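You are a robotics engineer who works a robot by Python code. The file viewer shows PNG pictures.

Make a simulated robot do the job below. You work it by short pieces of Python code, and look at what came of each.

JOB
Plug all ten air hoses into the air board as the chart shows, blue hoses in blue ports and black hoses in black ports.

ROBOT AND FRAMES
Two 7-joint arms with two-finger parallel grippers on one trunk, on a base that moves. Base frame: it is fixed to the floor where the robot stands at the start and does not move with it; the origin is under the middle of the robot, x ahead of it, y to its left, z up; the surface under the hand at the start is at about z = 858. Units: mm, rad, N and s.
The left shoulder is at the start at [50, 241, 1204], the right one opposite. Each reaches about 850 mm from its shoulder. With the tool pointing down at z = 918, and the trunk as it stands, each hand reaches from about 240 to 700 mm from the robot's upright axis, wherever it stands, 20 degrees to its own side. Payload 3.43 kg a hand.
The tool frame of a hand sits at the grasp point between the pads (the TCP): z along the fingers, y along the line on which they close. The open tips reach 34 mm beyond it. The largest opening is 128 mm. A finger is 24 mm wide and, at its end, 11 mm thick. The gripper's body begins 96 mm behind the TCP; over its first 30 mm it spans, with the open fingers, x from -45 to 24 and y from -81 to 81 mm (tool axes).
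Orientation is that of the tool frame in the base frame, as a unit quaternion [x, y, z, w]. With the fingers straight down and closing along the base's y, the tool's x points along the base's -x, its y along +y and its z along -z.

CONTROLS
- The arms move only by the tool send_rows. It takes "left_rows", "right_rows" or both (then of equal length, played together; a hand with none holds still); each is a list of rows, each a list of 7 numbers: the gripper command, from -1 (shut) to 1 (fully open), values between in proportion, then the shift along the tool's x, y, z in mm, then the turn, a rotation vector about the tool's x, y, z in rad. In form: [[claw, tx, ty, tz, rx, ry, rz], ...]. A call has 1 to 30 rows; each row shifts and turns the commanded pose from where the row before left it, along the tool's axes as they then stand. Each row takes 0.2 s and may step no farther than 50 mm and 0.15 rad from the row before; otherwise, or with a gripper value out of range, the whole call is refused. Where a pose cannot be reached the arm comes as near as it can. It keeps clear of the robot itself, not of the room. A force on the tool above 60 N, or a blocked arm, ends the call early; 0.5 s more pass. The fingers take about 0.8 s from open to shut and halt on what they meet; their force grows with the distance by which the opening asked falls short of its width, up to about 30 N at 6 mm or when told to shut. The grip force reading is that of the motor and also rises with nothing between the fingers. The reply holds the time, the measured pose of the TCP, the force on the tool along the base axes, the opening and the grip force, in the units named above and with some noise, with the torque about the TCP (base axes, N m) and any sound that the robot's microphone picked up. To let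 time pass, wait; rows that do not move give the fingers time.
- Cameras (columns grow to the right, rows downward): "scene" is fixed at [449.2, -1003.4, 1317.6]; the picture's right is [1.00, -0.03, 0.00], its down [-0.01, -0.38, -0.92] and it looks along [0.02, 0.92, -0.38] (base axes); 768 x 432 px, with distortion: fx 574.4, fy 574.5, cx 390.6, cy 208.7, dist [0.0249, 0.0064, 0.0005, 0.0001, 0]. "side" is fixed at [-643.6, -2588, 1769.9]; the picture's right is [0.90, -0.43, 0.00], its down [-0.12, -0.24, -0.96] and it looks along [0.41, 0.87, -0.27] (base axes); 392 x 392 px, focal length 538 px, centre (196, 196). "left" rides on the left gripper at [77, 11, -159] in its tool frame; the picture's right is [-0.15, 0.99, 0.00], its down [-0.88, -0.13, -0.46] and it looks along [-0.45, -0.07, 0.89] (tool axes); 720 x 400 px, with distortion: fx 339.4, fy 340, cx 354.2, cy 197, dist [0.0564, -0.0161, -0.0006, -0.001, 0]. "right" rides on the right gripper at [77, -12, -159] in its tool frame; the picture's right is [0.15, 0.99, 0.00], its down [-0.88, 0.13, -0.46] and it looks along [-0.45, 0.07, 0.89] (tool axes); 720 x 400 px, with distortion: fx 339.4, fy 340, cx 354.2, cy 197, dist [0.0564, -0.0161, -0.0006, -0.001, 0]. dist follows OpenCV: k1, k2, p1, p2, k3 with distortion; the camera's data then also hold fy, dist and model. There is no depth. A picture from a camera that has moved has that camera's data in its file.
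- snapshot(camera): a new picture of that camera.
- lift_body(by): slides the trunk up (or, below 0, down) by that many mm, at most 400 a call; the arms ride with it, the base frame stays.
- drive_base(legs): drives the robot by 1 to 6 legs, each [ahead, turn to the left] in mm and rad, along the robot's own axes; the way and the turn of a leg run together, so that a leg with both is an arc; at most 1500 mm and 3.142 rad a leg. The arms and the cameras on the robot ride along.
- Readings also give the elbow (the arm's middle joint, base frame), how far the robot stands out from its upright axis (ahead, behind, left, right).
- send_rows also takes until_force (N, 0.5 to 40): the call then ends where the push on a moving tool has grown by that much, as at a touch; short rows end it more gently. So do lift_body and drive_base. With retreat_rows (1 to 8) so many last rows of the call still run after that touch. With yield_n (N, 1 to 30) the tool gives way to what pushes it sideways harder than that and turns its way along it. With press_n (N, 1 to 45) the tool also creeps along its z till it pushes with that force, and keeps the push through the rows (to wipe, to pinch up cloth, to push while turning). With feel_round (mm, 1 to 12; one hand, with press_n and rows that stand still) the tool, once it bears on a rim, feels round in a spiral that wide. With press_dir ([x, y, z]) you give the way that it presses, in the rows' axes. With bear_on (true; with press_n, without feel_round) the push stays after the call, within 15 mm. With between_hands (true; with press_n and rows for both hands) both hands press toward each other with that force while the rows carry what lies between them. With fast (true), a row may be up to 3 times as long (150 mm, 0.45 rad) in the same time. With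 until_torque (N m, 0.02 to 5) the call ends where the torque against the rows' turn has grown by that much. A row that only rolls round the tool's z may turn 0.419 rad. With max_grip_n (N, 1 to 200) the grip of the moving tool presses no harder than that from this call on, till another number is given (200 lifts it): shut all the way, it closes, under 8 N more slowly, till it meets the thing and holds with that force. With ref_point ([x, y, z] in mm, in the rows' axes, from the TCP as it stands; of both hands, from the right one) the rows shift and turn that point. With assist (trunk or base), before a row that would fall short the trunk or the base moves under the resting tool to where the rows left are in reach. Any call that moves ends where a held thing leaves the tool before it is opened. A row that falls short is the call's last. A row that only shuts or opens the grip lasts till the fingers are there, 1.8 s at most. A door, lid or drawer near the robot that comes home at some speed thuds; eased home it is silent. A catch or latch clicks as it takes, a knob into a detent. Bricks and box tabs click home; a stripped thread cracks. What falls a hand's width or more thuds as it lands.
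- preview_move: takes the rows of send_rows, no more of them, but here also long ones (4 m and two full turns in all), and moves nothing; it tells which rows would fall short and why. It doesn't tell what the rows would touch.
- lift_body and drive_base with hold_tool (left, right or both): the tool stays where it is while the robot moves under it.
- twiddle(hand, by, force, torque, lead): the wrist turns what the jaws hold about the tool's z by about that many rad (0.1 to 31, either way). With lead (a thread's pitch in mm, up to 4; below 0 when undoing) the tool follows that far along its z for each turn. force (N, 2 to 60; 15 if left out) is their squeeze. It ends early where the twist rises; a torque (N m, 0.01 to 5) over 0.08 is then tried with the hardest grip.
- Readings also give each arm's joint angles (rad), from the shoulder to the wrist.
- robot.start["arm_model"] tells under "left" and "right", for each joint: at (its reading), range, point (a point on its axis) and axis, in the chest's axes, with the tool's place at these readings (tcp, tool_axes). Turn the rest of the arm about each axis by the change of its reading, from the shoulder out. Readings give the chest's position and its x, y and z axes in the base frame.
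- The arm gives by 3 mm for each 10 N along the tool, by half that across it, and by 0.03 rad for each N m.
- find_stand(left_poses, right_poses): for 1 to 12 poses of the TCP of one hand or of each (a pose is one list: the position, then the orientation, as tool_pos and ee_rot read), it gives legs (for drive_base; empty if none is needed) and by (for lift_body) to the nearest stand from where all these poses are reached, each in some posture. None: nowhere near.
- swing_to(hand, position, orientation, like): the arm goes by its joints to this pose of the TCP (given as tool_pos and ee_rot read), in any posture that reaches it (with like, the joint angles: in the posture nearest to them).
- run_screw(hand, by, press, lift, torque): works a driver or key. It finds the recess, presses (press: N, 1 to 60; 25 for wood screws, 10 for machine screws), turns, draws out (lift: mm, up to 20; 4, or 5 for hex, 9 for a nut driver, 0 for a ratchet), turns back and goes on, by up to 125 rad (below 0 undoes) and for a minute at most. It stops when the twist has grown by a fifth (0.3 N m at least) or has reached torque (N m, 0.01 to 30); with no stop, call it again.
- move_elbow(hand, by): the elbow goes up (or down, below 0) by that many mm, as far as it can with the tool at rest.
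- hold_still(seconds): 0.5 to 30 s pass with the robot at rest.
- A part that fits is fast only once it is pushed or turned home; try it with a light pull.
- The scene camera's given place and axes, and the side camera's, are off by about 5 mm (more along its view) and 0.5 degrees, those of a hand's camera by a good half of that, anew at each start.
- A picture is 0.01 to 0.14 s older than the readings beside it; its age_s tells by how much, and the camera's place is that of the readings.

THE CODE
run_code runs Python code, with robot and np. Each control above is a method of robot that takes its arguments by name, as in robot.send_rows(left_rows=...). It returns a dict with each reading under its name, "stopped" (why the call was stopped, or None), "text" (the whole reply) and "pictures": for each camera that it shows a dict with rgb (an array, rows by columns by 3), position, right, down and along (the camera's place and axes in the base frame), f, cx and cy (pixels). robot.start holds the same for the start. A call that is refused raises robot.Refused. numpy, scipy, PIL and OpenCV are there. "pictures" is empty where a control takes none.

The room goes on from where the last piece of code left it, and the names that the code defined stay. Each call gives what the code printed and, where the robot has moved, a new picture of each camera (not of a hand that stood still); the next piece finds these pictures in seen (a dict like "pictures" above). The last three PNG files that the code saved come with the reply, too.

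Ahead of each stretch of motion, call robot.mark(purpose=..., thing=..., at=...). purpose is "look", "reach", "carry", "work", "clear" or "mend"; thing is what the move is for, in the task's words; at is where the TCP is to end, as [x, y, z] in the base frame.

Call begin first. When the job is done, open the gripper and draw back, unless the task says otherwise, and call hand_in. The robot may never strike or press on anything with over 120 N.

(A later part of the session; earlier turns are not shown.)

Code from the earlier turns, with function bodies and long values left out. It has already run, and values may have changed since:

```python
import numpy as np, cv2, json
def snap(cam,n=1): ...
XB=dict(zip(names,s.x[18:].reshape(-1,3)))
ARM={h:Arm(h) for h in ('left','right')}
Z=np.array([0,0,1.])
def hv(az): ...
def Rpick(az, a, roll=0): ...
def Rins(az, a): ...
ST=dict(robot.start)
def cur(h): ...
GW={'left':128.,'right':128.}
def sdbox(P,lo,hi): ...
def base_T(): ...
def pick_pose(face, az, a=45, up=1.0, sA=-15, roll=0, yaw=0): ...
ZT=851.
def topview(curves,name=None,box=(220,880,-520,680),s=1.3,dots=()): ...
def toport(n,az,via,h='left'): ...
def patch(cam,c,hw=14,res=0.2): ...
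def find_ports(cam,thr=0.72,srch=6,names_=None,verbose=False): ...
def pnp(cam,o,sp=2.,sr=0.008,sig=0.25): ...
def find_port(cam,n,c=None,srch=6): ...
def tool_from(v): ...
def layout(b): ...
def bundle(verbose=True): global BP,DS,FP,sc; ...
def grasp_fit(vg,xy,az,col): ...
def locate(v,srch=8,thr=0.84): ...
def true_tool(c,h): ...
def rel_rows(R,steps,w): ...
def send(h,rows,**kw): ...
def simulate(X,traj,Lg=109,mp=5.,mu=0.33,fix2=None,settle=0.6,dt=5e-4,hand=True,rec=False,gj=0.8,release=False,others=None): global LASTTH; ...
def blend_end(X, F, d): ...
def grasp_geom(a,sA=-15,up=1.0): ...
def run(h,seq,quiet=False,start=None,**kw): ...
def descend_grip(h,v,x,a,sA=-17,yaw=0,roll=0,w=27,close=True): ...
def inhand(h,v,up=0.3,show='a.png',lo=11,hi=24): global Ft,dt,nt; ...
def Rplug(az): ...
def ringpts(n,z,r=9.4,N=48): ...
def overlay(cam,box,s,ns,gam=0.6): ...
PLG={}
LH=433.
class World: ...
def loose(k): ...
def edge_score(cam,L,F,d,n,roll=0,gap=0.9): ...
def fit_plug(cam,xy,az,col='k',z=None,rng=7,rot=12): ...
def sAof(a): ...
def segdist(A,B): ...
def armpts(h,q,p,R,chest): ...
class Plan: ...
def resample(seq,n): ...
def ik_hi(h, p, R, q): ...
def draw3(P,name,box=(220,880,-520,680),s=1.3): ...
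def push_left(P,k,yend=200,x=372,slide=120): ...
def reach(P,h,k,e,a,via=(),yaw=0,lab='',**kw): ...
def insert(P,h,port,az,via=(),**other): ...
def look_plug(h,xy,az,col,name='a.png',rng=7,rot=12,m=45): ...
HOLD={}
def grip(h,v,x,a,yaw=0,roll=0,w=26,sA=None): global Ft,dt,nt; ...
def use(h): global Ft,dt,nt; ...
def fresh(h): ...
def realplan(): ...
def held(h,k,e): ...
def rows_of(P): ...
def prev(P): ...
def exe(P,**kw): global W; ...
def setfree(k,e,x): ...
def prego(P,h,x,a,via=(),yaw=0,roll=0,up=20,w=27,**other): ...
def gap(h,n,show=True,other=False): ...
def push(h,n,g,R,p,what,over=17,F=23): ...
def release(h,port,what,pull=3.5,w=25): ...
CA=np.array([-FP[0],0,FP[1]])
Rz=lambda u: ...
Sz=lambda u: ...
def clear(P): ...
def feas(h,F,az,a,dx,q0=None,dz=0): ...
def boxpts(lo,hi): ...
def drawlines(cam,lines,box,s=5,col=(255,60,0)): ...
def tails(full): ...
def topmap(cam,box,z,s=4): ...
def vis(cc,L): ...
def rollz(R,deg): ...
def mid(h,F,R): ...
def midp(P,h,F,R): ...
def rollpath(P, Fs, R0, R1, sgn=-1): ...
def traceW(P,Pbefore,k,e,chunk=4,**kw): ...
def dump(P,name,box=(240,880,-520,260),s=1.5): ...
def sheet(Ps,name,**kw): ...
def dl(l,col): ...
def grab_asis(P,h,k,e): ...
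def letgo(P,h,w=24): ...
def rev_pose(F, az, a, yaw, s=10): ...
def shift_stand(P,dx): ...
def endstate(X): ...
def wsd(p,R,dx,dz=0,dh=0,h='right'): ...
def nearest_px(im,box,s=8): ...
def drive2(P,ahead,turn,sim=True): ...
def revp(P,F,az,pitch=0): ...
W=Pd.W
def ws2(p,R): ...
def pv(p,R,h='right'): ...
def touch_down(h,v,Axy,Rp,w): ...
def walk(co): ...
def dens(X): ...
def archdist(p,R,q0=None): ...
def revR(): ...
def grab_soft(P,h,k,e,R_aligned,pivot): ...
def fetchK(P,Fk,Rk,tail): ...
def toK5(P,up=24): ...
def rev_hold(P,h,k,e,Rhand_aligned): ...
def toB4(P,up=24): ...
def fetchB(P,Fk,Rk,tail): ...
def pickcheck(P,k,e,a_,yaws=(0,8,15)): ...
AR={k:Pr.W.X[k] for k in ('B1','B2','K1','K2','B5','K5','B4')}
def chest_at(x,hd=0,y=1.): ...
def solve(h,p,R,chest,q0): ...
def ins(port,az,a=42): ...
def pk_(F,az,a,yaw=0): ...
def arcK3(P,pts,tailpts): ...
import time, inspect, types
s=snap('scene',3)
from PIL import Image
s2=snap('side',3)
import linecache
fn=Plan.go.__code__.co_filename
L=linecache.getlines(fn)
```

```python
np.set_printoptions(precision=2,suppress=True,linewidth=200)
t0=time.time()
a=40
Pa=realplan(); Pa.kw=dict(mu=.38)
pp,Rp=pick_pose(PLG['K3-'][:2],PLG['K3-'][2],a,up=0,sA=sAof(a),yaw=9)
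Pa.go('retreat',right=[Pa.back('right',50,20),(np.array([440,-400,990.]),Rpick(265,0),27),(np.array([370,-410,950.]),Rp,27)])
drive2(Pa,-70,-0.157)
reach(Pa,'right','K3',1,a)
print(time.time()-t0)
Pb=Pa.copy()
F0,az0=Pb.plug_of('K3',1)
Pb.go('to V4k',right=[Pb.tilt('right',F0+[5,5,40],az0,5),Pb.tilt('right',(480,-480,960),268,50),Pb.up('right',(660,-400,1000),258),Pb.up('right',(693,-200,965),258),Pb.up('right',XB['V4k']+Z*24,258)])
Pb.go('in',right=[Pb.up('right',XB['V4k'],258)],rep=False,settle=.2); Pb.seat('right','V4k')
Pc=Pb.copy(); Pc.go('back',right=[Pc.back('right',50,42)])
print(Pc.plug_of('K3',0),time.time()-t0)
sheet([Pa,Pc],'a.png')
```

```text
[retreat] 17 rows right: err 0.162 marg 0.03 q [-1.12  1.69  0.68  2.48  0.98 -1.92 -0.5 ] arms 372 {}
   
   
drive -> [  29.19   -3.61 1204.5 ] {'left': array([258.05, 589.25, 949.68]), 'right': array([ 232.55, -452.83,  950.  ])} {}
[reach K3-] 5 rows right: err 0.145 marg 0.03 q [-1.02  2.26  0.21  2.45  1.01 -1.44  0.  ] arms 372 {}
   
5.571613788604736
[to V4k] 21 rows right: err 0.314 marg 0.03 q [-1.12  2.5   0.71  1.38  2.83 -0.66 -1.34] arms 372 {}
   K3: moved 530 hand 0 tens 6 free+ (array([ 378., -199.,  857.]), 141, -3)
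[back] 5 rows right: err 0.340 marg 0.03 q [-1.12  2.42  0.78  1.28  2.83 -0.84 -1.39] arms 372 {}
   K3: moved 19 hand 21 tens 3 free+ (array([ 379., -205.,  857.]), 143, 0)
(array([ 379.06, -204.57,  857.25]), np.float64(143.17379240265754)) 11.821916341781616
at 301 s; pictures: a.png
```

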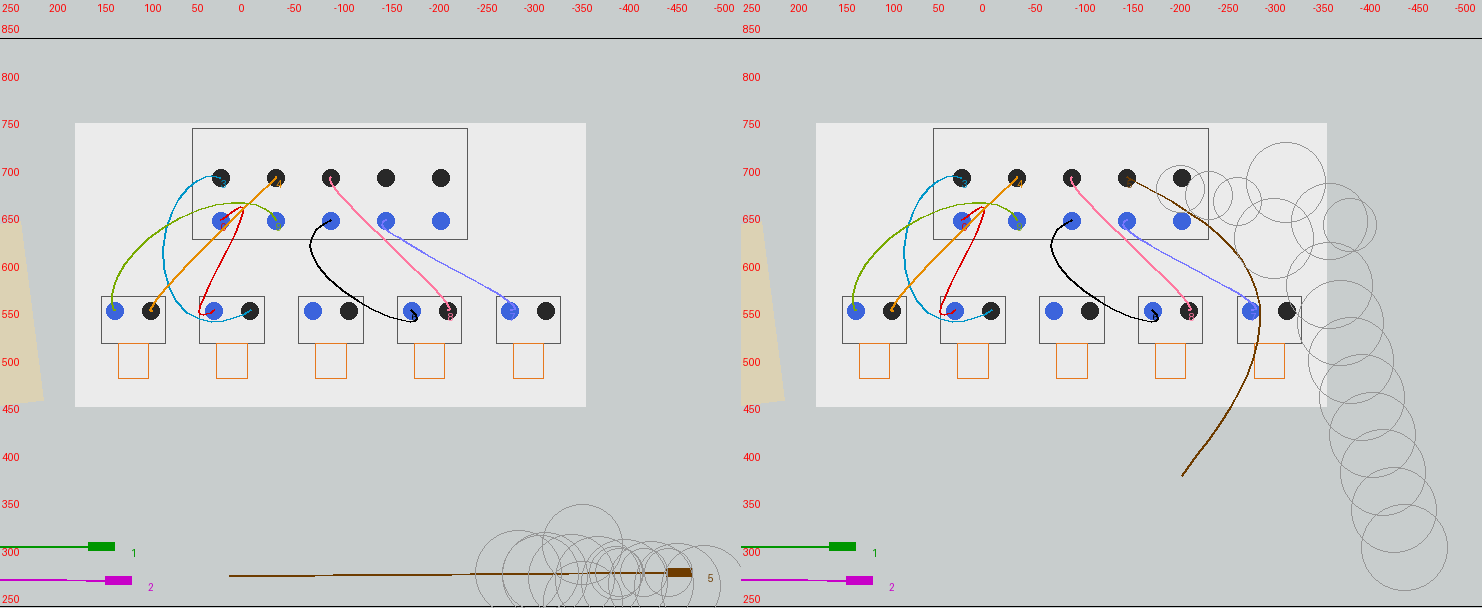

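```python
def bestq(h,p,R,chest,q0,n=25):
    c,Rc=chest; best=None; rng=np.random.default_rng(0); out=[]
    for i in range(n):
        q=np.array(q0,float)+rng.normal(size=7)*(0.4 if i else 0)
        for _ in range(3): q,e=ARM[h].ik(Rc.T@(p-c),Rc.T@R,q,(0,0,0),pull=.05,it=40,marg=.03)
        if e<2e-3 and np.sign(q[5])==np.sign(q0[5]): out.append((ARM[h].margin(q),q))
    return max(out,key=lambda t:t[0]) if out else (None,None)
for st in (20,30,40):
  for a_ in (38,42):
    for yw in (0,8,15):
        p,R=pick_pose(PLG['K3+'][:2],PLG['K3+'][2],a_,up=0,sA=sAof(a_),yaw=yw)
        m,q=bestq('right',p,R,chest_at(st),[1.2,1.3,-1.7,2.3,2.0,-.8,2.6],n=8)
        ws=np.linalg.norm(p-R[:,2]*236-np.array([st+50,-240,1204]))
        print(st,a_,yw,'ws',round(ws),m,q)
```

```text
20 38 0 ws 257 0.10402739723007004 [ 0.28  0.63 -0.83  2.41  0.94 -1.38  2.78]
20 38 8 ws 275 0.16863027172954537 [ 0.83  0.82 -1.35  2.34  1.17 -1.03  2.83]
20 38 15 ws 291 0.2310207537788278 [ 1.04  0.81 -1.53  2.28  1.33 -0.93  2.7 ]
20 42 0 ws 259 0.11153235122179517 [ 0.34  0.76 -0.92  2.4   1.01 -1.18  2.78]
20 42 8 ws 278 0.18269955050120235 [ 0.9   0.88 -1.46  2.33  1.22 -0.87  2.78]
20 42 15 ws 296 0.2494333007709275 [ 1.02  0.85 -1.54  2.26  1.4  -0.85  2.59]
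30 38 0 ws 249 0.07575348815953697 [ 0.2   0.59 -0.78  2.44  0.9  -1.44  2.76]
30 38 8 ws 266 0.13975944610513213 [ 0.69  0.8  -1.23  2.37  1.12 -1.11  2.82]
30 38 15 ws 283 0.20012227367983781 [ 1.01  0.81 -1.53  2.31  1.3  -0.94  2.72]
30 42 0 ws 251 0.08345900184211752 [ 0.25  0.72 -0.85  2.43  0.97 -1.23  2.76]
30 42 8 ws 270 0.15297250107972626 [ 0.86  0.88 -1.44  2.36  1.18 -0.88  2.8 ]
30 42 15 ws 288 0.21842339882754835 [ 1.    0.86 -1.54  2.29  1.36 -0.85  2.62]
40 38 0 ws 241 0.0482158818338676 [ 0.14  0.56 -0.75  2.47  0.86 -1.48  2.74]
40 38 8 ws 258 0.1106896462575615 [ 0.62  0.79 -1.18  2.4   1.09 -1.15  2.82]
40 38 15 ws 275 0.16987744470901323 [ 0.98  0.82 -1.51  2.34  1.26 -0.96  2.75]
40 42 0 ws 243 0.05612568190264655 [ 0.2   0.72 -0.84  2.46  0.94 -1.25  2.76]
40 42 8 ws 262 0.1239400577822467 [ 0.77  0.88 -1.36  2.39  1.14 -0.93  2.8 ]
40 42 15 ws 280 0.18807147604926744 [ 0.97  0.87 -1.53  2.33  1.32 -0.86  2.65]
at 301 s; pictures: none, as the robot has not moved
```

```python
a=41
P1=realplan(); P1.kw=dict(mu=.38)
b=P1.back('right',50,20); print(b[0])
Rk=Rpick(PLG['K3+'][2]+8+9,a)
wps=[(np.array(F,float),R_,27) for F,R_ in rollpath(P1,[((485,-335,1000),.15),((445,-230,1005),.6),((400,-80,960),1)],b[1],Rk,+1)]
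P1.go('retreat',right=[b]+wps)
P2=P1.copy(); drive2(P2,-69,-0.157)
P3=P2.copy(); reach(P3,'right','K3',0,a,yaw=8)
print(prev(P1))
sheet([P1,P2,P3],'a.png')
```

```text
[ 521.92 -335.74  985.05]
[retreat] 24 rows right: err 0.000 marg 0.13 q [ 1.32  1.3  -1.58  2.37  1.86 -0.9   2.31] arms 372 {}
   
   
drive -> [  30.18   -3.53 1204.5 ] {'left': array([259.05, 589.32, 949.68]), 'right': array([ 314.77, -131.5 ,  960.  ])} {'r-act': 56}
[reach K3+] 7 rows right: err 0.000 marg 0.10 q [ 0.89  0.85 -1.46  2.35  1.18 -0.9   2.82] arms 308 {}
   
preview: every row is in reach
True
at 301 s; pictures: scene, side, a.png
```

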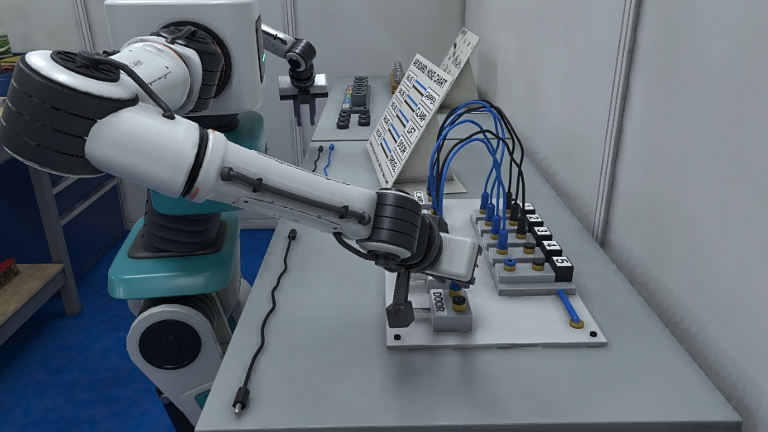

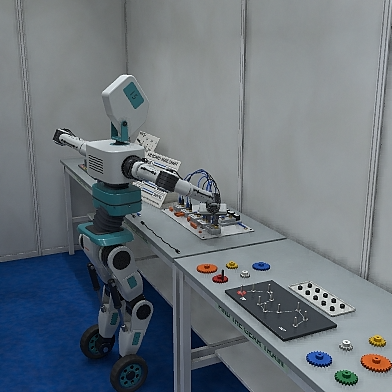

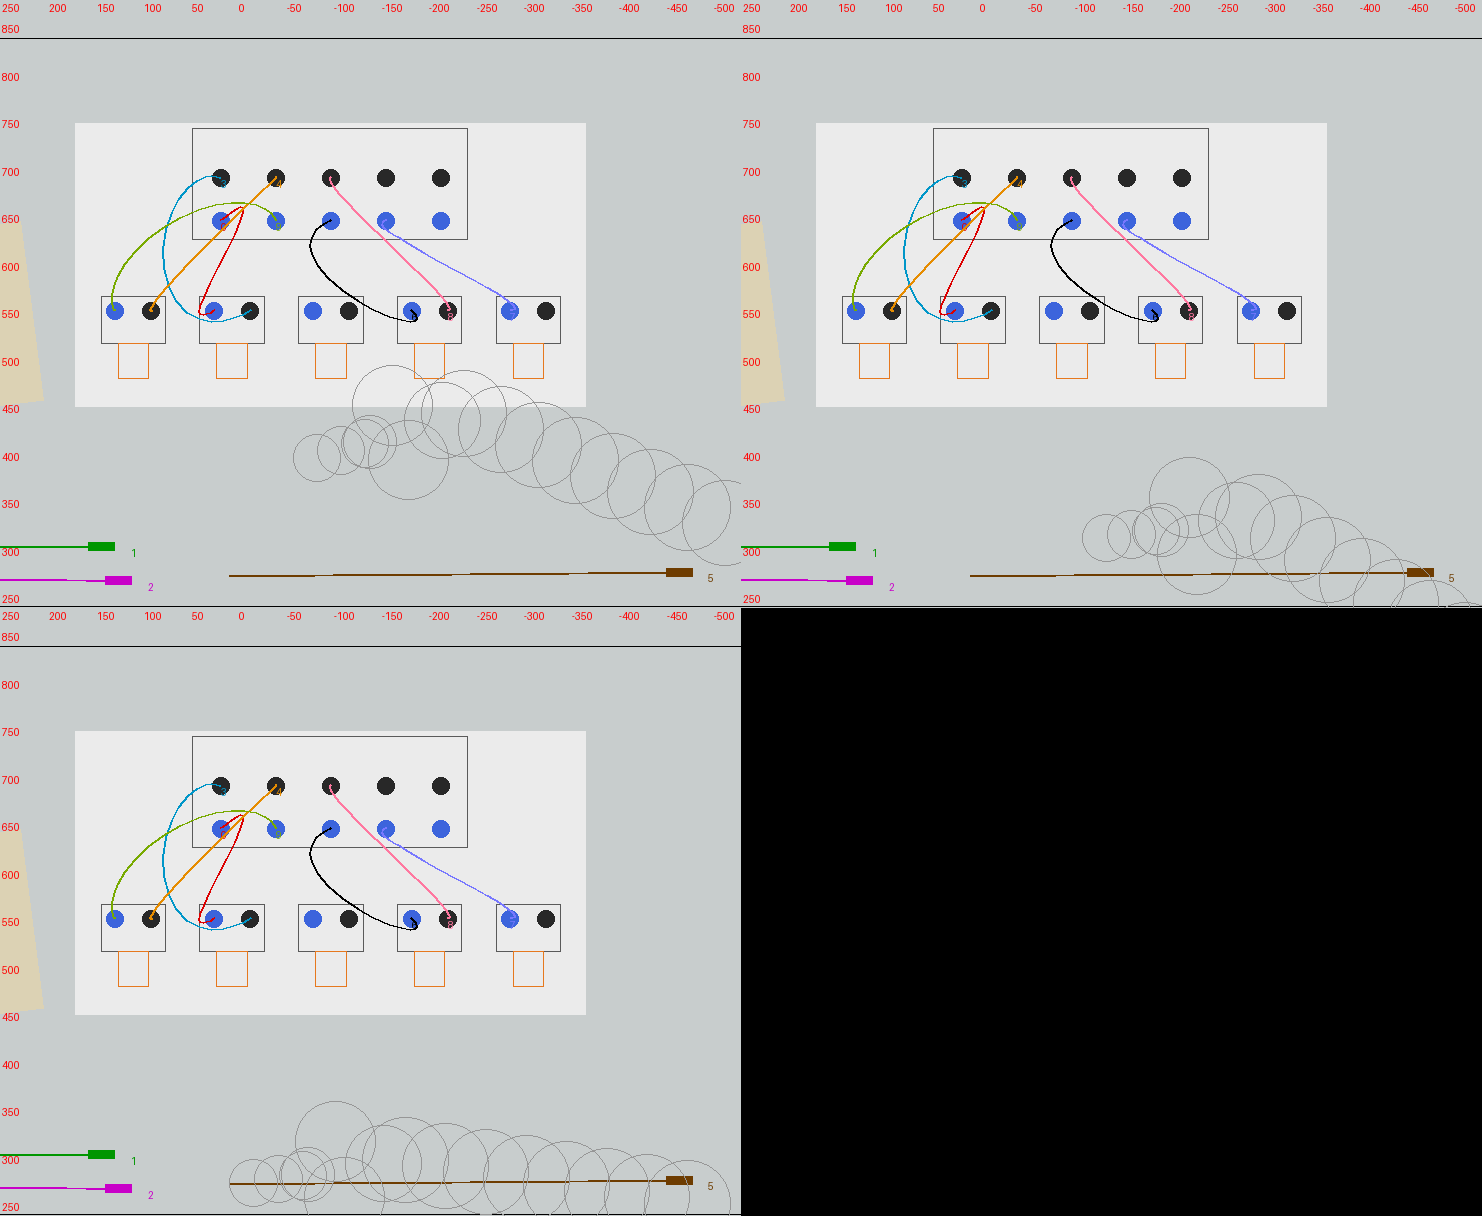

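```python
def tryK3(pts,tail,mu=.38,azi=259):
    P=P3.copy(); P.kw=dict(mu=mu); F0,az0=P.plug_of('K3',0)
    wp=[midp(P,'right',F0+[4,0,45],Rpick(98,a))]+[midp(P,'right',F,Rpick(az,a-pt)) for F,az,pt in pts]; R0=wp[-1][1]
    wp+=[midp(P,'right',F,R_) for F,R_ in rollpath(P,tail,R0,Rins(azi,a))]
    P.go('to V4k',blend=50,right=wp+[P.up('right',XB['V4k']+Z*24,azi)]); return P
V={}
V['a']=tryK3([((385,-60,1040),85,0),((490,-190,1150),72,5)],[((590,-280,1130),.3),((660,-270,1050),.65),((688,-200,985),.93),((693,-152,945),1)])
V['b']=tryK3([((370,-80,1000),88,0),((470,-230,1090),75,5)],[((570,-340,1090),.3),((650,-310,1030),.65),((688,-210,980),.93),((693,-152,945),1)])
V['c']=tryK3([((370,-80,1000),88,0)],[((470,-230,1080),.25),((570,-340,1070),.55),((650,-310,1020),.85),((688,-210,975),1),((693,-152,945),1)])
V['d']=tryK3([((385,-60,1040),85,0),((490,-190,1150),68,5),((600,-300,1130),55,5)],[((660,-290,1070),.45),((685,-215,995),.88),((693,-152,945),1)])
sheet(list(V.values()),'a.png')
```

```text
[to V4k] 37 rows right: err 0.000 marg 0.10 q [ 1.43  0.5  -1.63  0.67  2.46 -1.19 -1.47] arms 304 {}
   K3: moved 548 hand 6 tens 7 free- (array([ 487., -431.,  858.]), -152, 3)
[to V4k] 37 rows right: err 0.000 marg 0.10 q [ 1.45  0.5  -1.68  0.67  2.5  -1.18 -1.48] arms 305 {}
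   K3: moved 552 hand 11 tens 20 free- (array([ 500., -462.,  857.]), -141, 1)
[to V4k] 32 rows right: err 0.000 marg 0.10 q [ 1.5   0.49 -1.83  0.67  2.65 -1.16 -1.52] arms 305 {}
   K3: moved 543 hand 13 tens 11 free- (array([ 485., -445.,  857.]), -146, 1)
[to V4k] 42 rows right: err 0.000 marg 0.10 q [ 1.47  0.5  -1.73  0.67  2.56 -1.17 -1.49] arms 304 {}
   K3: moved 554 hand 9 tens 7 free- (array([ 487., -448.,  857.]), -146, 1)
at 301 s; pictures: a.png
```

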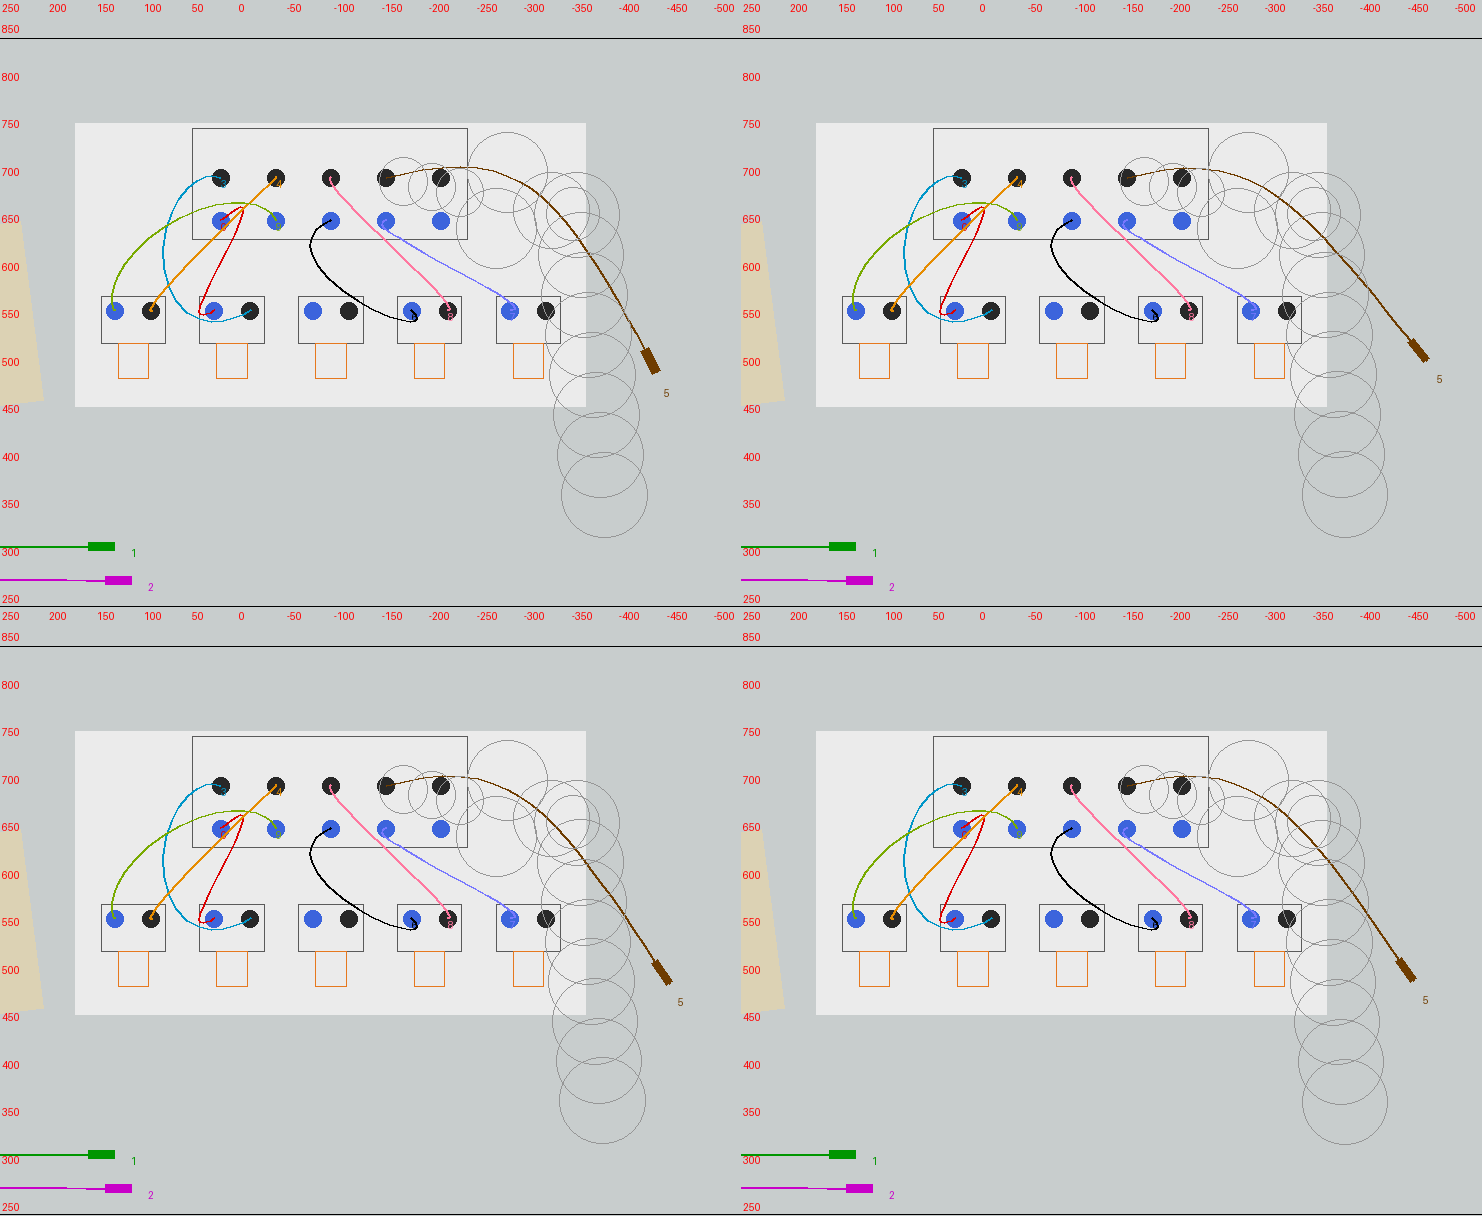

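```python
for k_,P in V.items():
    tr,_=traceW(P,P3,'K3',1,chunk=4,mu=.38); print(k_,tr[:,:3].astype(int).tolist())
for F,az in (((487,-431),208),((500,-462),219),((487,-448),214),((520,-440),205),((470,-440),200)):
  for a_ in (35,39):
    o=[]
    for yw in (0,8,15):
        p,R=pick_pose(F,az,a_,up=0,sA=sAof(a_),yaw=yw)
        m,q=bestq('right',p,R,chest_at(30),[1.5,.8,-1.9,1.0,1.3,-1.7,-.5],n=4)
        ws=np.linalg.norm(p-R[:,2]*236-np.array([80,-240,1204]))
        o.append(f'yaw{yw} ws{ws:.0f} m{m if m is None else round(m,2)} '+solve('right',p,R,chest_at(30),[1.5,.8,-1.9,1.0,1.3,-1.7,-.5]))
    print(F,az,a_,' | '.join(o))
```

```text
a [[279, -469, 858], [265, -466, 858], [268, -460, 857], [314, -437, 857], [390, -428, 857], [439, -425, 857], [479, -423, 857], [484, -424, 857], [486, -431, 858], [486, -430, 858]]
b [[277, -482, 858], [259, -504, 858], [223, -495, 855], [234, -486, 852], [378, -471, 858], [401, -472, 857], [459, -471, 857], [475, -471, 857], [498, -461, 857], [498, -461, 857]]
c [[277, -482, 858], [251, -503, 858], [237, -486, 856], [320, -455, 857], [398, -453, 857], [446, -454, 857], [448, -454, 857], [485, -445, 857]]
d [[279, -469, 858], [265, -466, 858], [265, -463, 857], [292, -455, 857], [336, -449, 857], [385, -446, 857], [435, -445, 857], [468, -444, 857], [483, -442, 857], [486, -446, 857], [487, -447, 857]]
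(487, -431) 208 35 yaw0 ws579 m0.17 OK m0.15 tr99 ar38 | yaw8 ws565 m0.2 OK m0.18 tr99 ar22 | yaw15 ws552 m0.22 OK m0.20 tr99 ar9
(487, -431) 208 39 yaw0 ws592 m0.12 OK m0.10 tr99 ar38 | yaw8 ws577 m0.15 OK m0.13 tr99 ar22 | yaw15 ws563 m0.18 OK m0.16 tr99 ar7
(500, -462) 219 35 yaw0 ws575 m0.21 OK m0.19 tr99 ar45 | yaw8 ws559 m0.25 OK m0.22 tr99 ar33 | yaw15 ws544 m0.27 OK m0.24 tr99 ar31
(500, -462) 219 39 yaw0 ws587 m0.17 OK m0.15 tr99 ar44 | yaw8 ws569 m0.21 OK m0.18 tr99 ar28 | yaw15 ws553 m0.23 OK m0.21 tr99 ar24
(487, -448) 214 35 yaw0 ws571 m0.2 OK m0.17 tr99 ar38 | yaw8 ws556 m0.22 OK m0.20 tr99 ar25 | yaw15 ws541 m0.25 OK m0.22 tr99 ar25
(487, -448) 214 39 yaw0 ws583 m0.15 OK m0.13 tr99 ar38 | yaw8 ws567 m0.18 OK m0.16 tr99 ar21 | yaw15 ws551 m0.21 OK m0.19 tr99 ar15
(520, -440) 205 35 yaw0 ws617 mNone xx m0.12 tr99 ar50 | yaw8 ws604 m0.17 OK m0.16 tr99 ar49 | yaw15 ws592 m0.2 OK m0.18 tr99 ar42
(520, -440) 205 39 yaw0 ws631 mNone xx m0.06 tr99 ar55 | yaw8 ws617 mNone xx m0.12 tr99 ar27 | yaw15 ws603 m0.16 OK m0.14 tr99 ar28
(470, -440) 200 35 yaw0 ws578 m0.16 OK m0.14 tr99 ar58 | yaw8 ws566 m0.18 OK m0.16 tr99 ar41 | yaw15 ws554 m0.21 OK m0.18 tr99 ar29
(470, -440) 200 39 yaw0 ws592 m0.1 OK m0.08 tr99 ar58 | yaw8 ws579 m0.13 OK m0.12 tr99 ar41 | yaw15 ws566 m0.16 OK m0.14 tr99 ar25
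at 301 s; pictures: none, as the robot has not moved
```

```python
V2={}
V2['e']=tryK3([((390,-45,1040),86,0),((510,-180,1150),70,8),((610,-320,1140),58,8)],[((665,-310,1070),.45),((685,-220,995),.88),((693,-152,945),1)])
V2['f']=tryK3([((390,-45,1040),88,0),((505,-180,1150),74,8)],[((610,-335,1140),.2),((660,-320,1065),.55),((685,-220,995),.9),((693,-152,945),1)])
for k_,P in V2.items():
    tr,_=traceW(P,P3,'K3',1,chunk=4,mu=.38); print(k_,tr[:,:3].astype(int).tolist())
P4=V2['e'].copy()
P4.go('in',right=[P4.up('right',XB['V4k'],259)],rep=False,settle=.2); P4.seat('right','V4k')
P5=P4.copy(); F,az=P5.plug_of('K3',1); print(F,az)
pp,Rp=P5.grasp_pose('K3',1,36,8)
P5.go('to free',right=[P5.back('right',50,42),(np.array([610,-340,1040.]),Rpick(250,0),27),(pp+Z*70+[15,15,0],Rp,27),(pp+Z*24,Rp,27)])
P6=P5.copy(); reach(P6,'right','K3',1,36,yaw=8)
sheet([P4,P5,P6],'a.png')
```

```text
[to V4k] 43 rows right: err 0.000 marg 0.10 q [ 1.47  0.5  -1.74  0.67  2.56 -1.17 -1.49] arms 304 {}
   K3: moved 570 hand 9 tens 7 free- (array([ 490., -451.,  857.]), -145, 1)
[to V4k] 38 rows right: err 0.000 marg 0.11 q [ 1.46  0.5  -1.71  0.67  2.53 -1.17 -1.49] arms 304 {}
   K3: moved 577 hand 8 tens 7 free- (array([ 495., -452.,  857.]), -145, 1)
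e [[278, -468, 858], [268, -454, 857], [274, -441, 857], [289, -437, 857], [337, -437, 857], [385, -439, 857], [433, -443, 857], [464, -445, 857], [484, -444, 857], [486, -447, 857], [490, -450, 857]]
f [[278, -468, 858], [268, -453, 857], [273, -441, 857], [333, -425, 857], [406, -436, 857], [444, -440, 857], [477, -443, 857], [490, -443, 857], [493, -449, 857], [495, -452, 857]]
[ 488.8  -449.52  858.9 ] 212.0461369973458
[to free] 18 rows right: err 0.000 marg 0.17 q [ 1.55  0.63 -1.95  0.97  1.55 -1.83 -0.38] arms 372 {}
   K3: moved 15 hand 47 tens 4 free- (array([ 496., -444.,  859.]), -153, 4)
[reach K3-] 4 rows right: err 0.000 marg 0.16 q [ 1.47  0.55 -1.9   0.78  1.55 -1.82 -0.39] arms 372 {}
at 301 s; pictures: a.png
```

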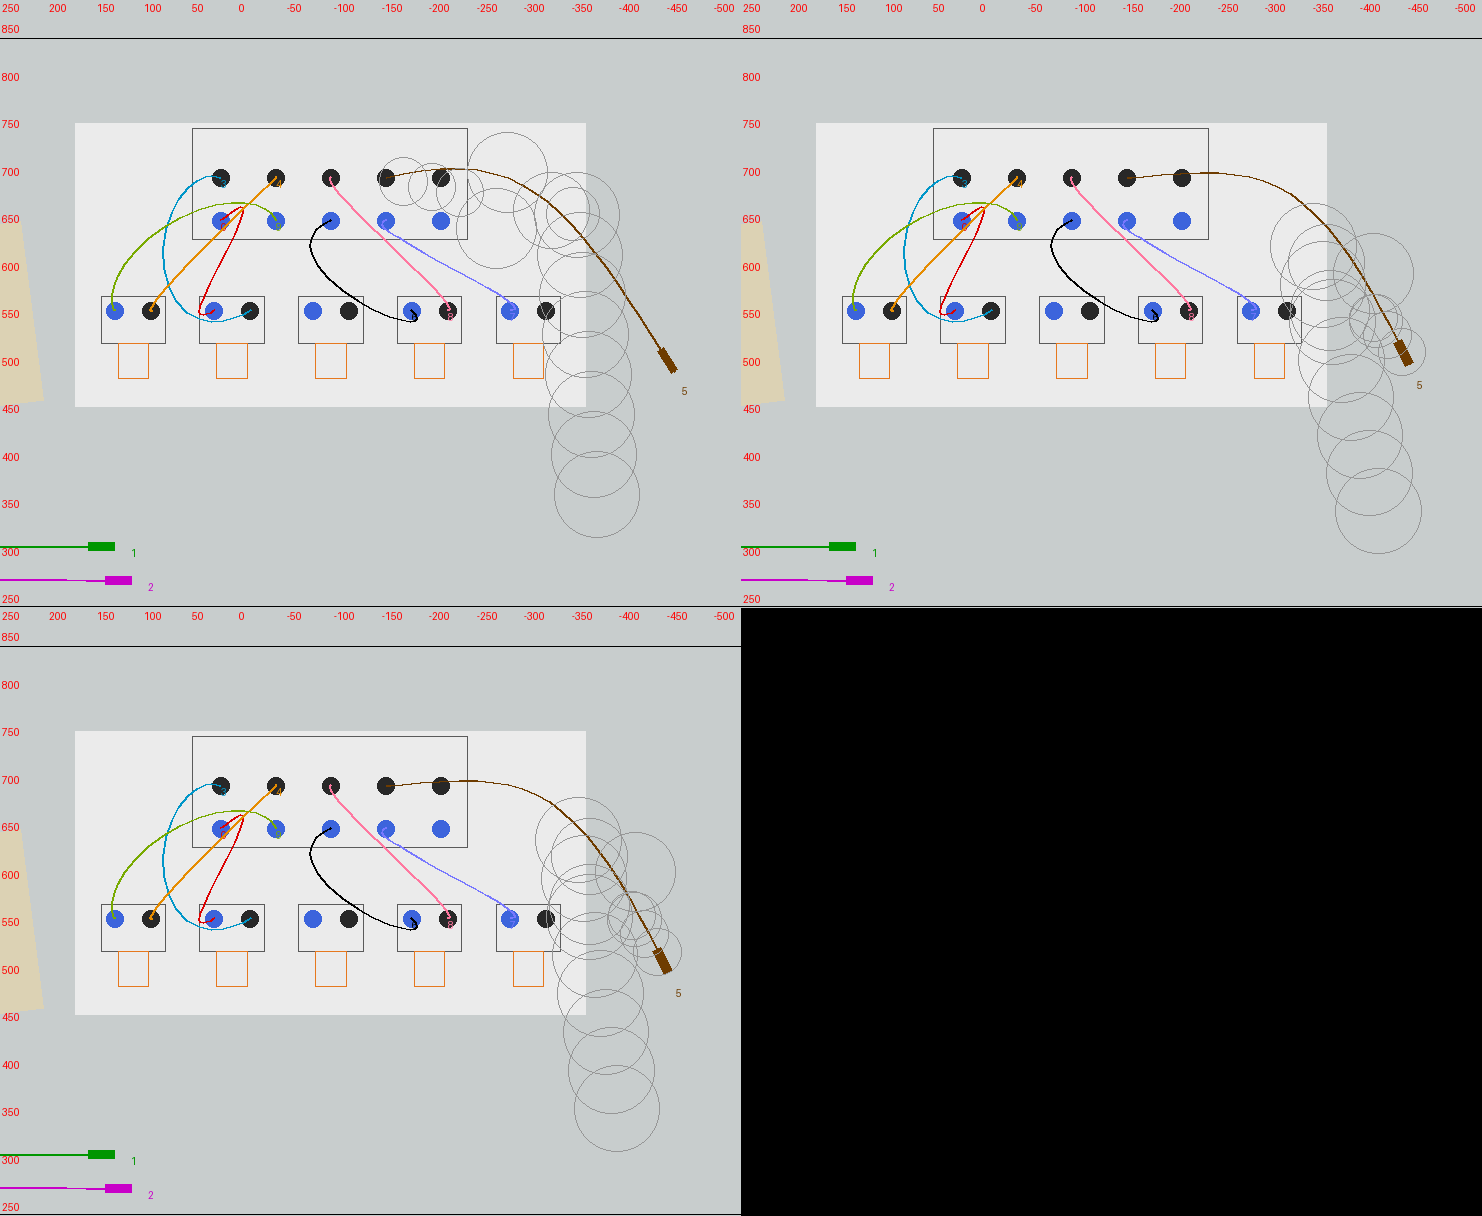

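```python
P7=P6.copy(); F,az=P7.plug_of('K3',1)
insert(P7,'right','DOk',235,via=[P7.tilt('right',F+[2,4,35],az+10,8),P7.tilt('right',(525,-400,950),228,55)])
P8=P7.copy(); P8.go('back',right=[P8.back('right',60,20)])
for k in ('B5','K5','B4','K3'): 
    X=P8.W.X[k]; print(k,X[X[:,2].argmax()].round())
draw3(P8,'a.png',box=(240,880,-520,260),s=1.3)
print({k:(X[X[:,2].argmax()].round().tolist()) for k,X in AR.items()})
```

```text
[to DOk] 15 rows right: err 0.000 marg 0.19 q [ 1.59  1.41 -1.93  1.66  2.53 -0.67 -1.33] arms 372 {}
   K3: moved 242 hand 0 tens 0 twist -79
[back] 5 rows right: err 0.000 marg 0.27 q [ 1.68  1.54 -1.93  1.68  2.48 -0.83 -1.31] arms 372 {}
   
B5 [ 563. -116. 1101.]
K5 [ 630. -142. 1094.]
B4 [ 605. -203. 1100.]
K3 [ 629. -223. 1085.]
{'B1': [641.0, 87.0, 1083.0], 'B2': [598.0, 30.0, 1109.0], 'K1': [618.0, 87.0, 1081.0], 'K2': [633.0, 31.0, 1093.0], 'B5': [563.0, -116.0, 1101.0], 'K5': [630.0, -143.0, 1094.0], 'B4': [594.0, -220.0, 1100.0]}
at 301 s; pictures: a.png
```

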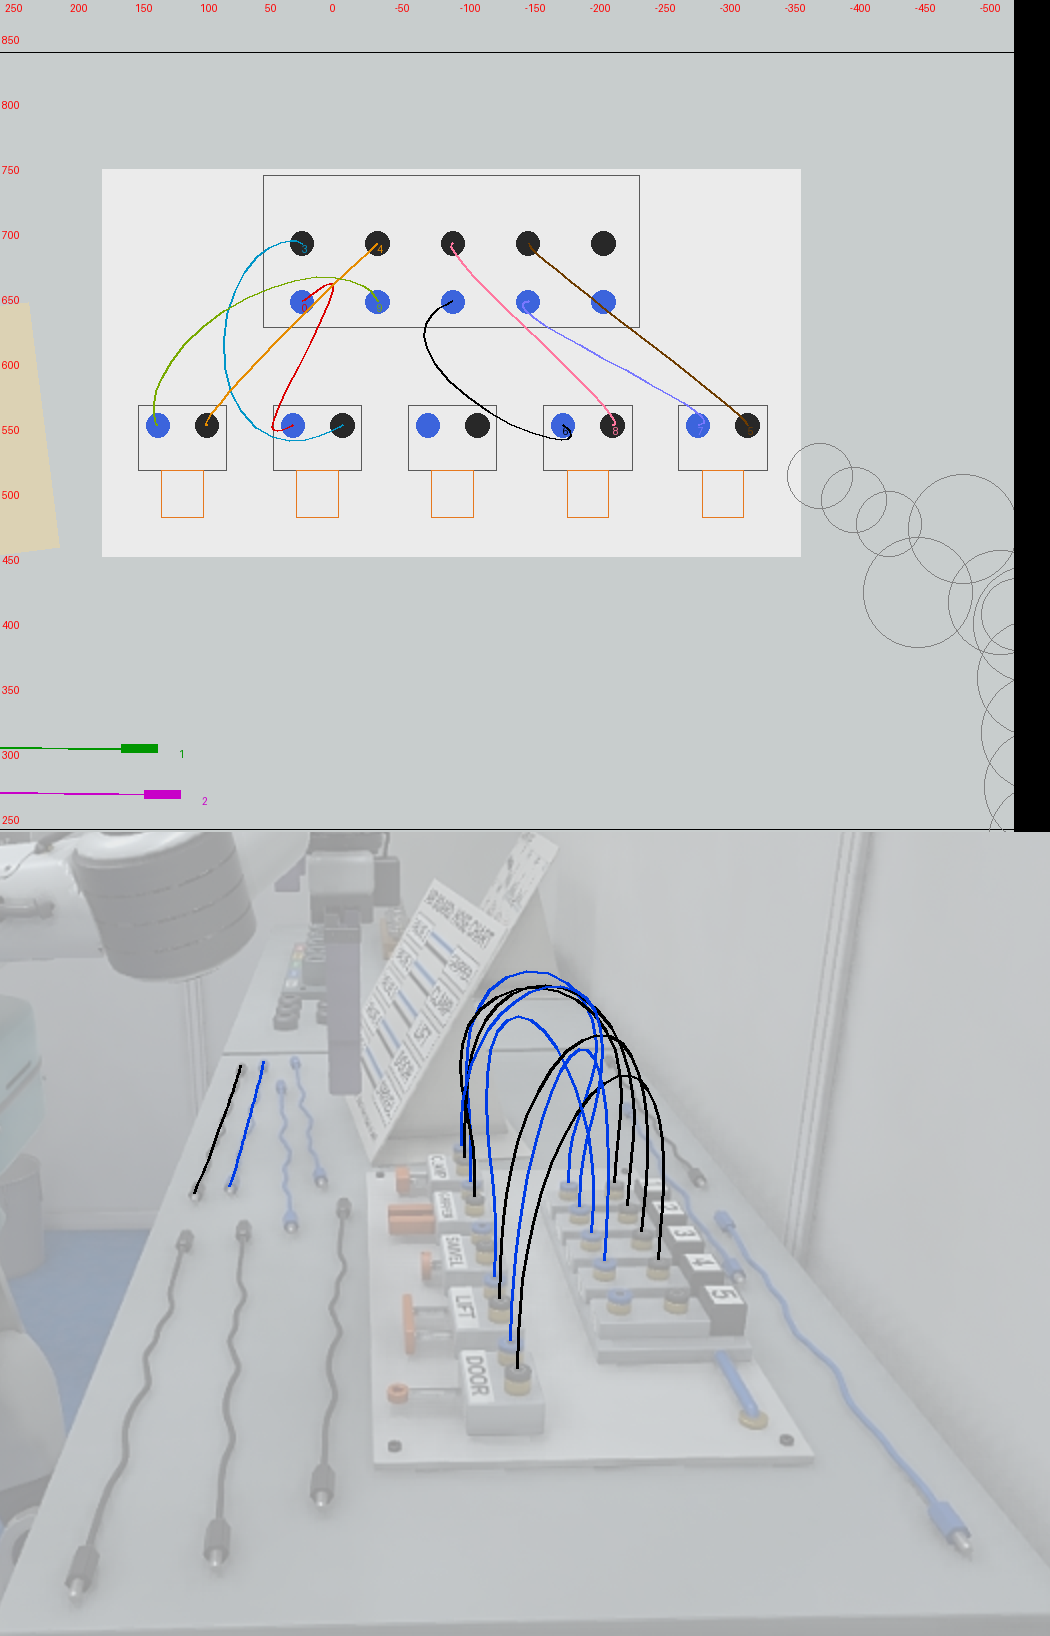

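```python
t0=time.time()
Q1=P7.copy()
pl,Rl=Q1.grasp_pose('B3',0,40)
Rr=Rpick(272,40)
Q1.go('to B3',left=[(pl+Z*24,Rl,27)],right=[Q1.back('right',55,25),(np.array([440,-340,1010.]),Rpick(262,5),27),(np.array([385,-250,960.]),Rr,27)])
reach(Q1,'left','B3',0,40)
Q2=Q1.copy(); push_left(Q2,'B3',yend=200,x=372,slide=120)
print(Q2.plug_of('B3',1))
Q3=Q2.copy(); reach(Q3,'right','B3',1,40)
sheet([Q1,Q2,Q3],'a.png',box=(240,880,-520,680)) ; print(time.time()-t0)
```

```text
[to B3] 18 rows left: err 0.000 marg 0.19 q [ 1.5   1.74 -1.93  2.15  0.72 -1.56 -1.  ] right: err 0.000 marg 0.22 q [ 1.88  0.45 -2.12  2.1   1.59 -1.78 -0.04] arms 355 {}
   
[reach B3+] 3 rows left: err 0.000 marg 0.37 q [ 1.46  1.7  -1.98  2.11  0.69 -1.51 -0.94] arms 355 {}
   
[push] 18 rows left: err 0.000 marg 0.15 q [ 1.61  1.55 -1.97  2.11  2.29 -0.86 -1.37] arms 303 {}
   B3: moved 436 hand 0 tens 0 free- (array([ 253., -147.,  859.]), -130, 4)
(array([ 252.99, -147.31,  859.07]), np.float64(229.694088278133))
[reach B3-] 9 rows right: err 0.000 marg 0.20 q [ 1.53  0.18 -1.99  1.84  1.91 -1.67  0.76] arms 186 {}
   B3: moved 0 hand 0 tens 0 free- (array([ 253., -147.,  859.]), -130, 4)
9.69252634048462
at 301 s; pictures: none, as the robot has not moved
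```

```python
tr,_=traceW(Q2,Q1,'B3',1,chunk=2,mu=.38); print(tr[:,:3].astype(int).tolist())
ims=[np.array(dump(P,None,box=(200,760,-420,680),s=0.9)) for P in (Q1,Q2)]
Image.fromarray(np.vstack(ims)).save('b.png')
print(Q1.W.X['B3'].round().tolist()); print(Q1.plug_of('B3',0))
```

```text
[[304, 115, 858], [304, 43, 858], [304, -20, 858], [300, -59, 858], [292, -96, 858], [282, -124, 858], [270, -145, 859], [259, -156, 859], [255, -153, 859]]
[[305.0, 627.0, 858.0], [305.0, 599.0, 857.0], [305.0, 579.0, 856.0], [305.0, 558.0, 855.0], [305.0, 537.0, 854.0], [305.0, 517.0, 854.0], [305.0, 496.0, 853.0], [305.0, 476.0, 853.0], [305.0, 455.0, 853.0], [305.0, 434.0, 853.0], [305.0, 414.0, 854.0], [305.0, 393.0, 854.0], [305.0, 373.0, 854.0], [305.0, 352.0, 854.0], [305.0, 331.0, 853.0], [305.0, 311.0, 853.0], [305.0, 290.0, 853.0], [305.0, 269.0, 853.0], [305.0, 249.0, 854.0], [305.0, 228.0, 854.0], [305.0, 208.0, 855.0], [305.0, 187.0, 856.0], [304.0, 166.0, 857.0], [304.0, 139.0, 858.0]]
(array([304.75, 626.69, 858.14]), np.float64(90.20881059259759))
at 301 s; pictures: b.png
```

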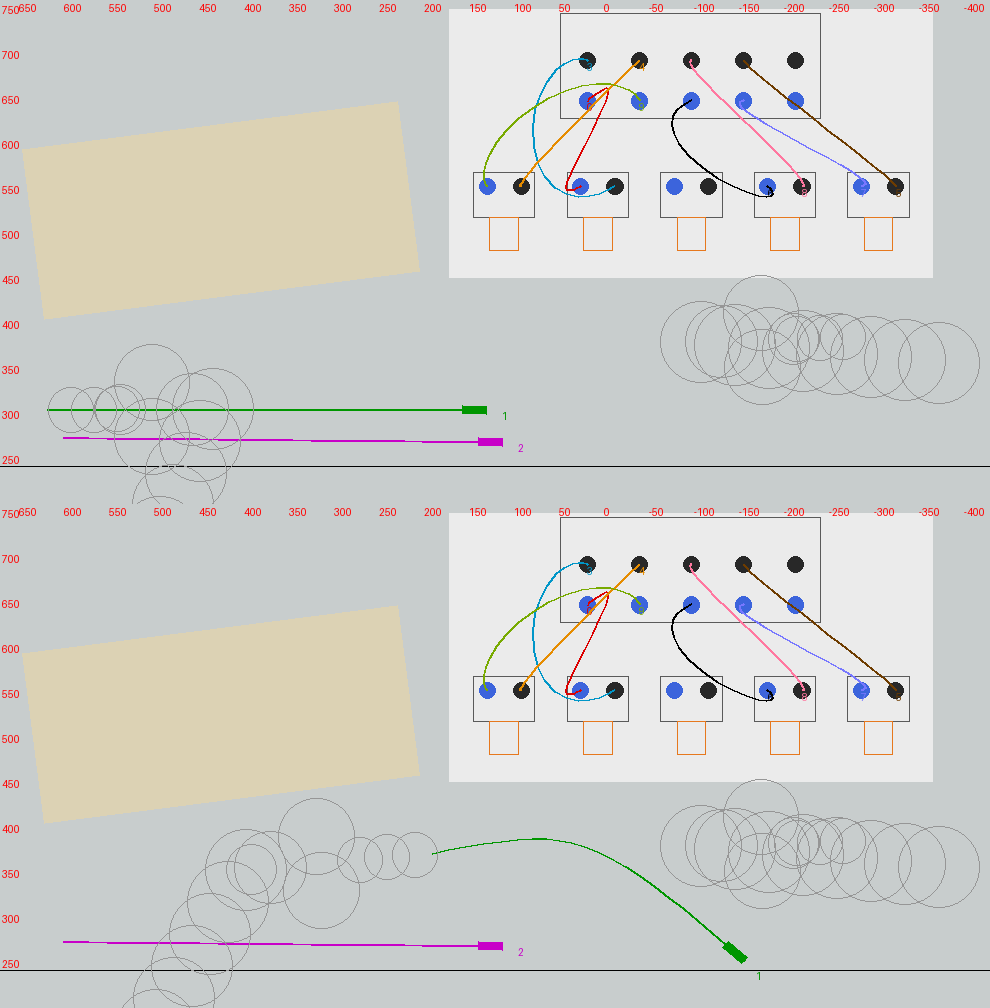

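```python
def armclear(h,q,chest):
    c,Rc=chest; Ps=ARM[h].fk(q,(0,0,0))[2]
    up=np.linspace(Ps[1],Ps[3],12)[3:]; fo=np.linspace(Ps[3],Ps[5],12)
    return min(sdbox(up,(-150,-135,-270),(140,135,120)).min()-55,sdbox(fo,(-150,-135,-270),(140,135,120)).min()-46)
for x_ in (305,270):
  for y_ in (-150,-100,-50,0):
    o=[]
    for yw in (0,-8):
        p,R=pick_pose((x_,y_),270,40,up=0,sA=sAof(40),yaw=yw)
        m,q=bestq('right',p,R,chest_at(30),[1.6,.3,-2.0,1.8,1.9,-1.7,.6],n=4)
        o.append(f'yaw{yw} m{m if m is None else round(m,2)} q{q} arm{armclear("right",q,chest_at(30)) if q is not None else 0:.0f} '+solve('right',p,R,chest_at(30),[1.6,.3,-2.0,1.8,1.9,-1.7,.6]))
    p,R=pick_pose((x_,y_+487),90,40,up=8,sA=sAof(40)); m,q=bestq('left',p,R,chest_at(30),[1.5,1.7,-1.9,2.1,.7,-1.5,-1],n=4)
    print(x_,y_,' | '.join(o),' || left',m if m is None else round(m,2),q)
```

```text
305 -150 yaw0 m0.33 q[ 1.67 -0.05 -2.11  1.93  1.72 -1.68  0.35] arm42 OK m0.31 tr73 ar99 | yaw-8 m0.32 q[ 1.65 -0.01 -2.1   1.88  1.77 -1.68  0.39] arm46 OK m0.30 tr81 ar99  || left 0.17 [ 1.68  0.64 -2.24  2.34  1.32 -1.77  0.18]
305 -100 yaw0 m0.23 q[ 1.61 -0.17 -2.05  1.77  1.75 -1.75  0.33] arm28 OK m0.23 tr73 ar99 | yaw-8 m0.26 q[ 1.6  -0.14 -2.05  1.72  1.81 -1.74  0.38] arm31 OK m0.26 tr81 ar99  || left 0.13 [ 1.64  0.89 -2.22  2.38  1.15 -1.84  0.  ]
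305 -50 yaw0 m0.1 q[ 1.56 -0.3  -2.    1.58  1.76 -1.81  0.3 ] arm14 OK m0.10 tr73 ar99 | yaw-8 m0.13 q[ 1.54 -0.27 -1.99  1.53  1.81 -1.81  0.36] arm16 OK m0.13 tr81 ar99  || left 0.12 [ 1.54  1.15 -2.11  2.39  0.96 -1.88 -0.24]
305 0 yaw0 mNone qNone arm0 xx m0.03 tr73 ar99 | yaw-8 mNone qNone arm0 xx m0.03 tr81 ar99  || left 0.14 [ 1.44  1.36 -2.    2.37  0.83 -1.84 -0.47]
270 -150 yaw0 m0.32 q[ 1.65 -0.08 -2.1   2.01  1.74 -1.67  0.47] arm38 OK m0.32 tr38 ar99 | yaw-8 m0.35 q[ 1.64 -0.04 -2.09  1.96  1.79 -1.66  0.51] arm43 OK m0.32 tr46 ar99  || left 0.07 [ 1.67  0.61 -2.28  2.44  1.32 -1.76  0.31]
270 -100 yaw0 m0.2 q[ 1.59 -0.2  -2.04  1.85  1.77 -1.74  0.45] arm25 OK m0.20 tr38 ar99 | yaw-8 m0.24 q[ 1.58 -0.16 -2.03  1.8   1.81 -1.73  0.5 ] arm29 OK m0.24 tr46 ar99  || left None None
270 -50 yaw0 m0.08 q[ 1.54 -0.33 -2.    1.66  1.78 -1.8   0.41] arm11 OK m0.08 tr38 ar99 | yaw-8 m0.11 q[ 1.53 -0.29 -1.98  1.62  1.83 -1.8   0.47] arm14 OK m0.11 tr46 ar99  || left None None
270 0 yaw0 mNone qNone arm0 xx m0.03 tr38 ar99 | yaw-8 mNone qNone arm0 xx m0.03 tr46 ar99  || left 0.04 [ 1.38  1.45 -1.99  2.47  0.76 -1.86 -0.44]
at 301 s; pictures: none, as the robot has not moved
```

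```python
def slide(P,k,L,dx=0,daz=0,roll=0,up=12):
    F0,az=P.plug_of(k,0); a_=P.hold['left'][2]
    P.go('slide',left=[midp(P,'left',F0+Z*up*.7-hv(az)*12,Rpick(az,a_)),midp(P,'left',F0+Z*up-hv(az)*L*.5+[dx*.7,0,0],Rpick(az+daz,a_,roll)),midp(P,'left',F0+Z*up-hv(az)*L+[dx,0,0],Rpick(az+daz,a_,roll))]); return P
QQ=[]
for dx,daz in ((0,0),(-12,0),(12,0),(0,6),(0,-6),(-10,6)):
    print(dx,daz); QQ.append(slide(Q1.copy(),'B3',280,dx,daz,roll=8))
ims=[np.array(dump(P,None,box=(220,480,-420,680),s=0.9)) for P in QQ]
Image.fromarray(np.vstack(ims)).save('b.png')
```

```text
0 0
[slide] 10 rows left: err 0.000 marg 0.06 q [ 1.58  0.75 -2.1   2.26  1.35 -1.87 -0.05] arms 183 {}
   B3: moved 280 hand 0 tens 0 free- (array([ 302., -139.,  858.]), -91, 2)
-12 0
[slide] 10 rows left: err 0.000 marg 0.06 q [ 1.58  0.76 -2.11  2.3   1.35 -1.87 -0.01] arms 185 {}
   B3: moved 281 hand 0 tens 0 free- (array([ 312., -138.,  858.]), -89, 2)
12 0
[slide] 10 rows left: err 0.000 marg 0.06 q [ 1.59  0.75 -2.09  2.22  1.35 -1.87 -0.09] arms 181 {}
   B3: moved 281 hand 0 tens 0 free- (array([ 293., -138.,  858.]), -93, 2)
0 6
[slide] 10 rows left: err 0.000 marg 0.07 q [ 1.59  0.76 -2.08  2.21  1.41 -1.87 -0.02] arms 185 {}
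   B3: moved 280 hand 0 tens 0 free- (array([ 284., -134.,  858.]), -103, 2)
0 -6
[slide] 10 rows left: err 0.000 marg 0.05 q [ 1.58  0.75 -2.12  2.32  1.29 -1.88 -0.08] arms 185 {}
   B3: moved 280 hand 0 tens 0 free- (array([ 321., -135.,  858.]), -79, 2)
-10 6
[slide] 10 rows left: err 0.000 marg 0.06 q [ 1.58  0.77 -2.08  2.24  1.41 -1.87  0.01] arms 186 {}
   B3: moved 280 hand 0 tens 0 free- (array([ 292., -134.,  858.]), -101, 2)
at 301 s; pictures: b.png
```

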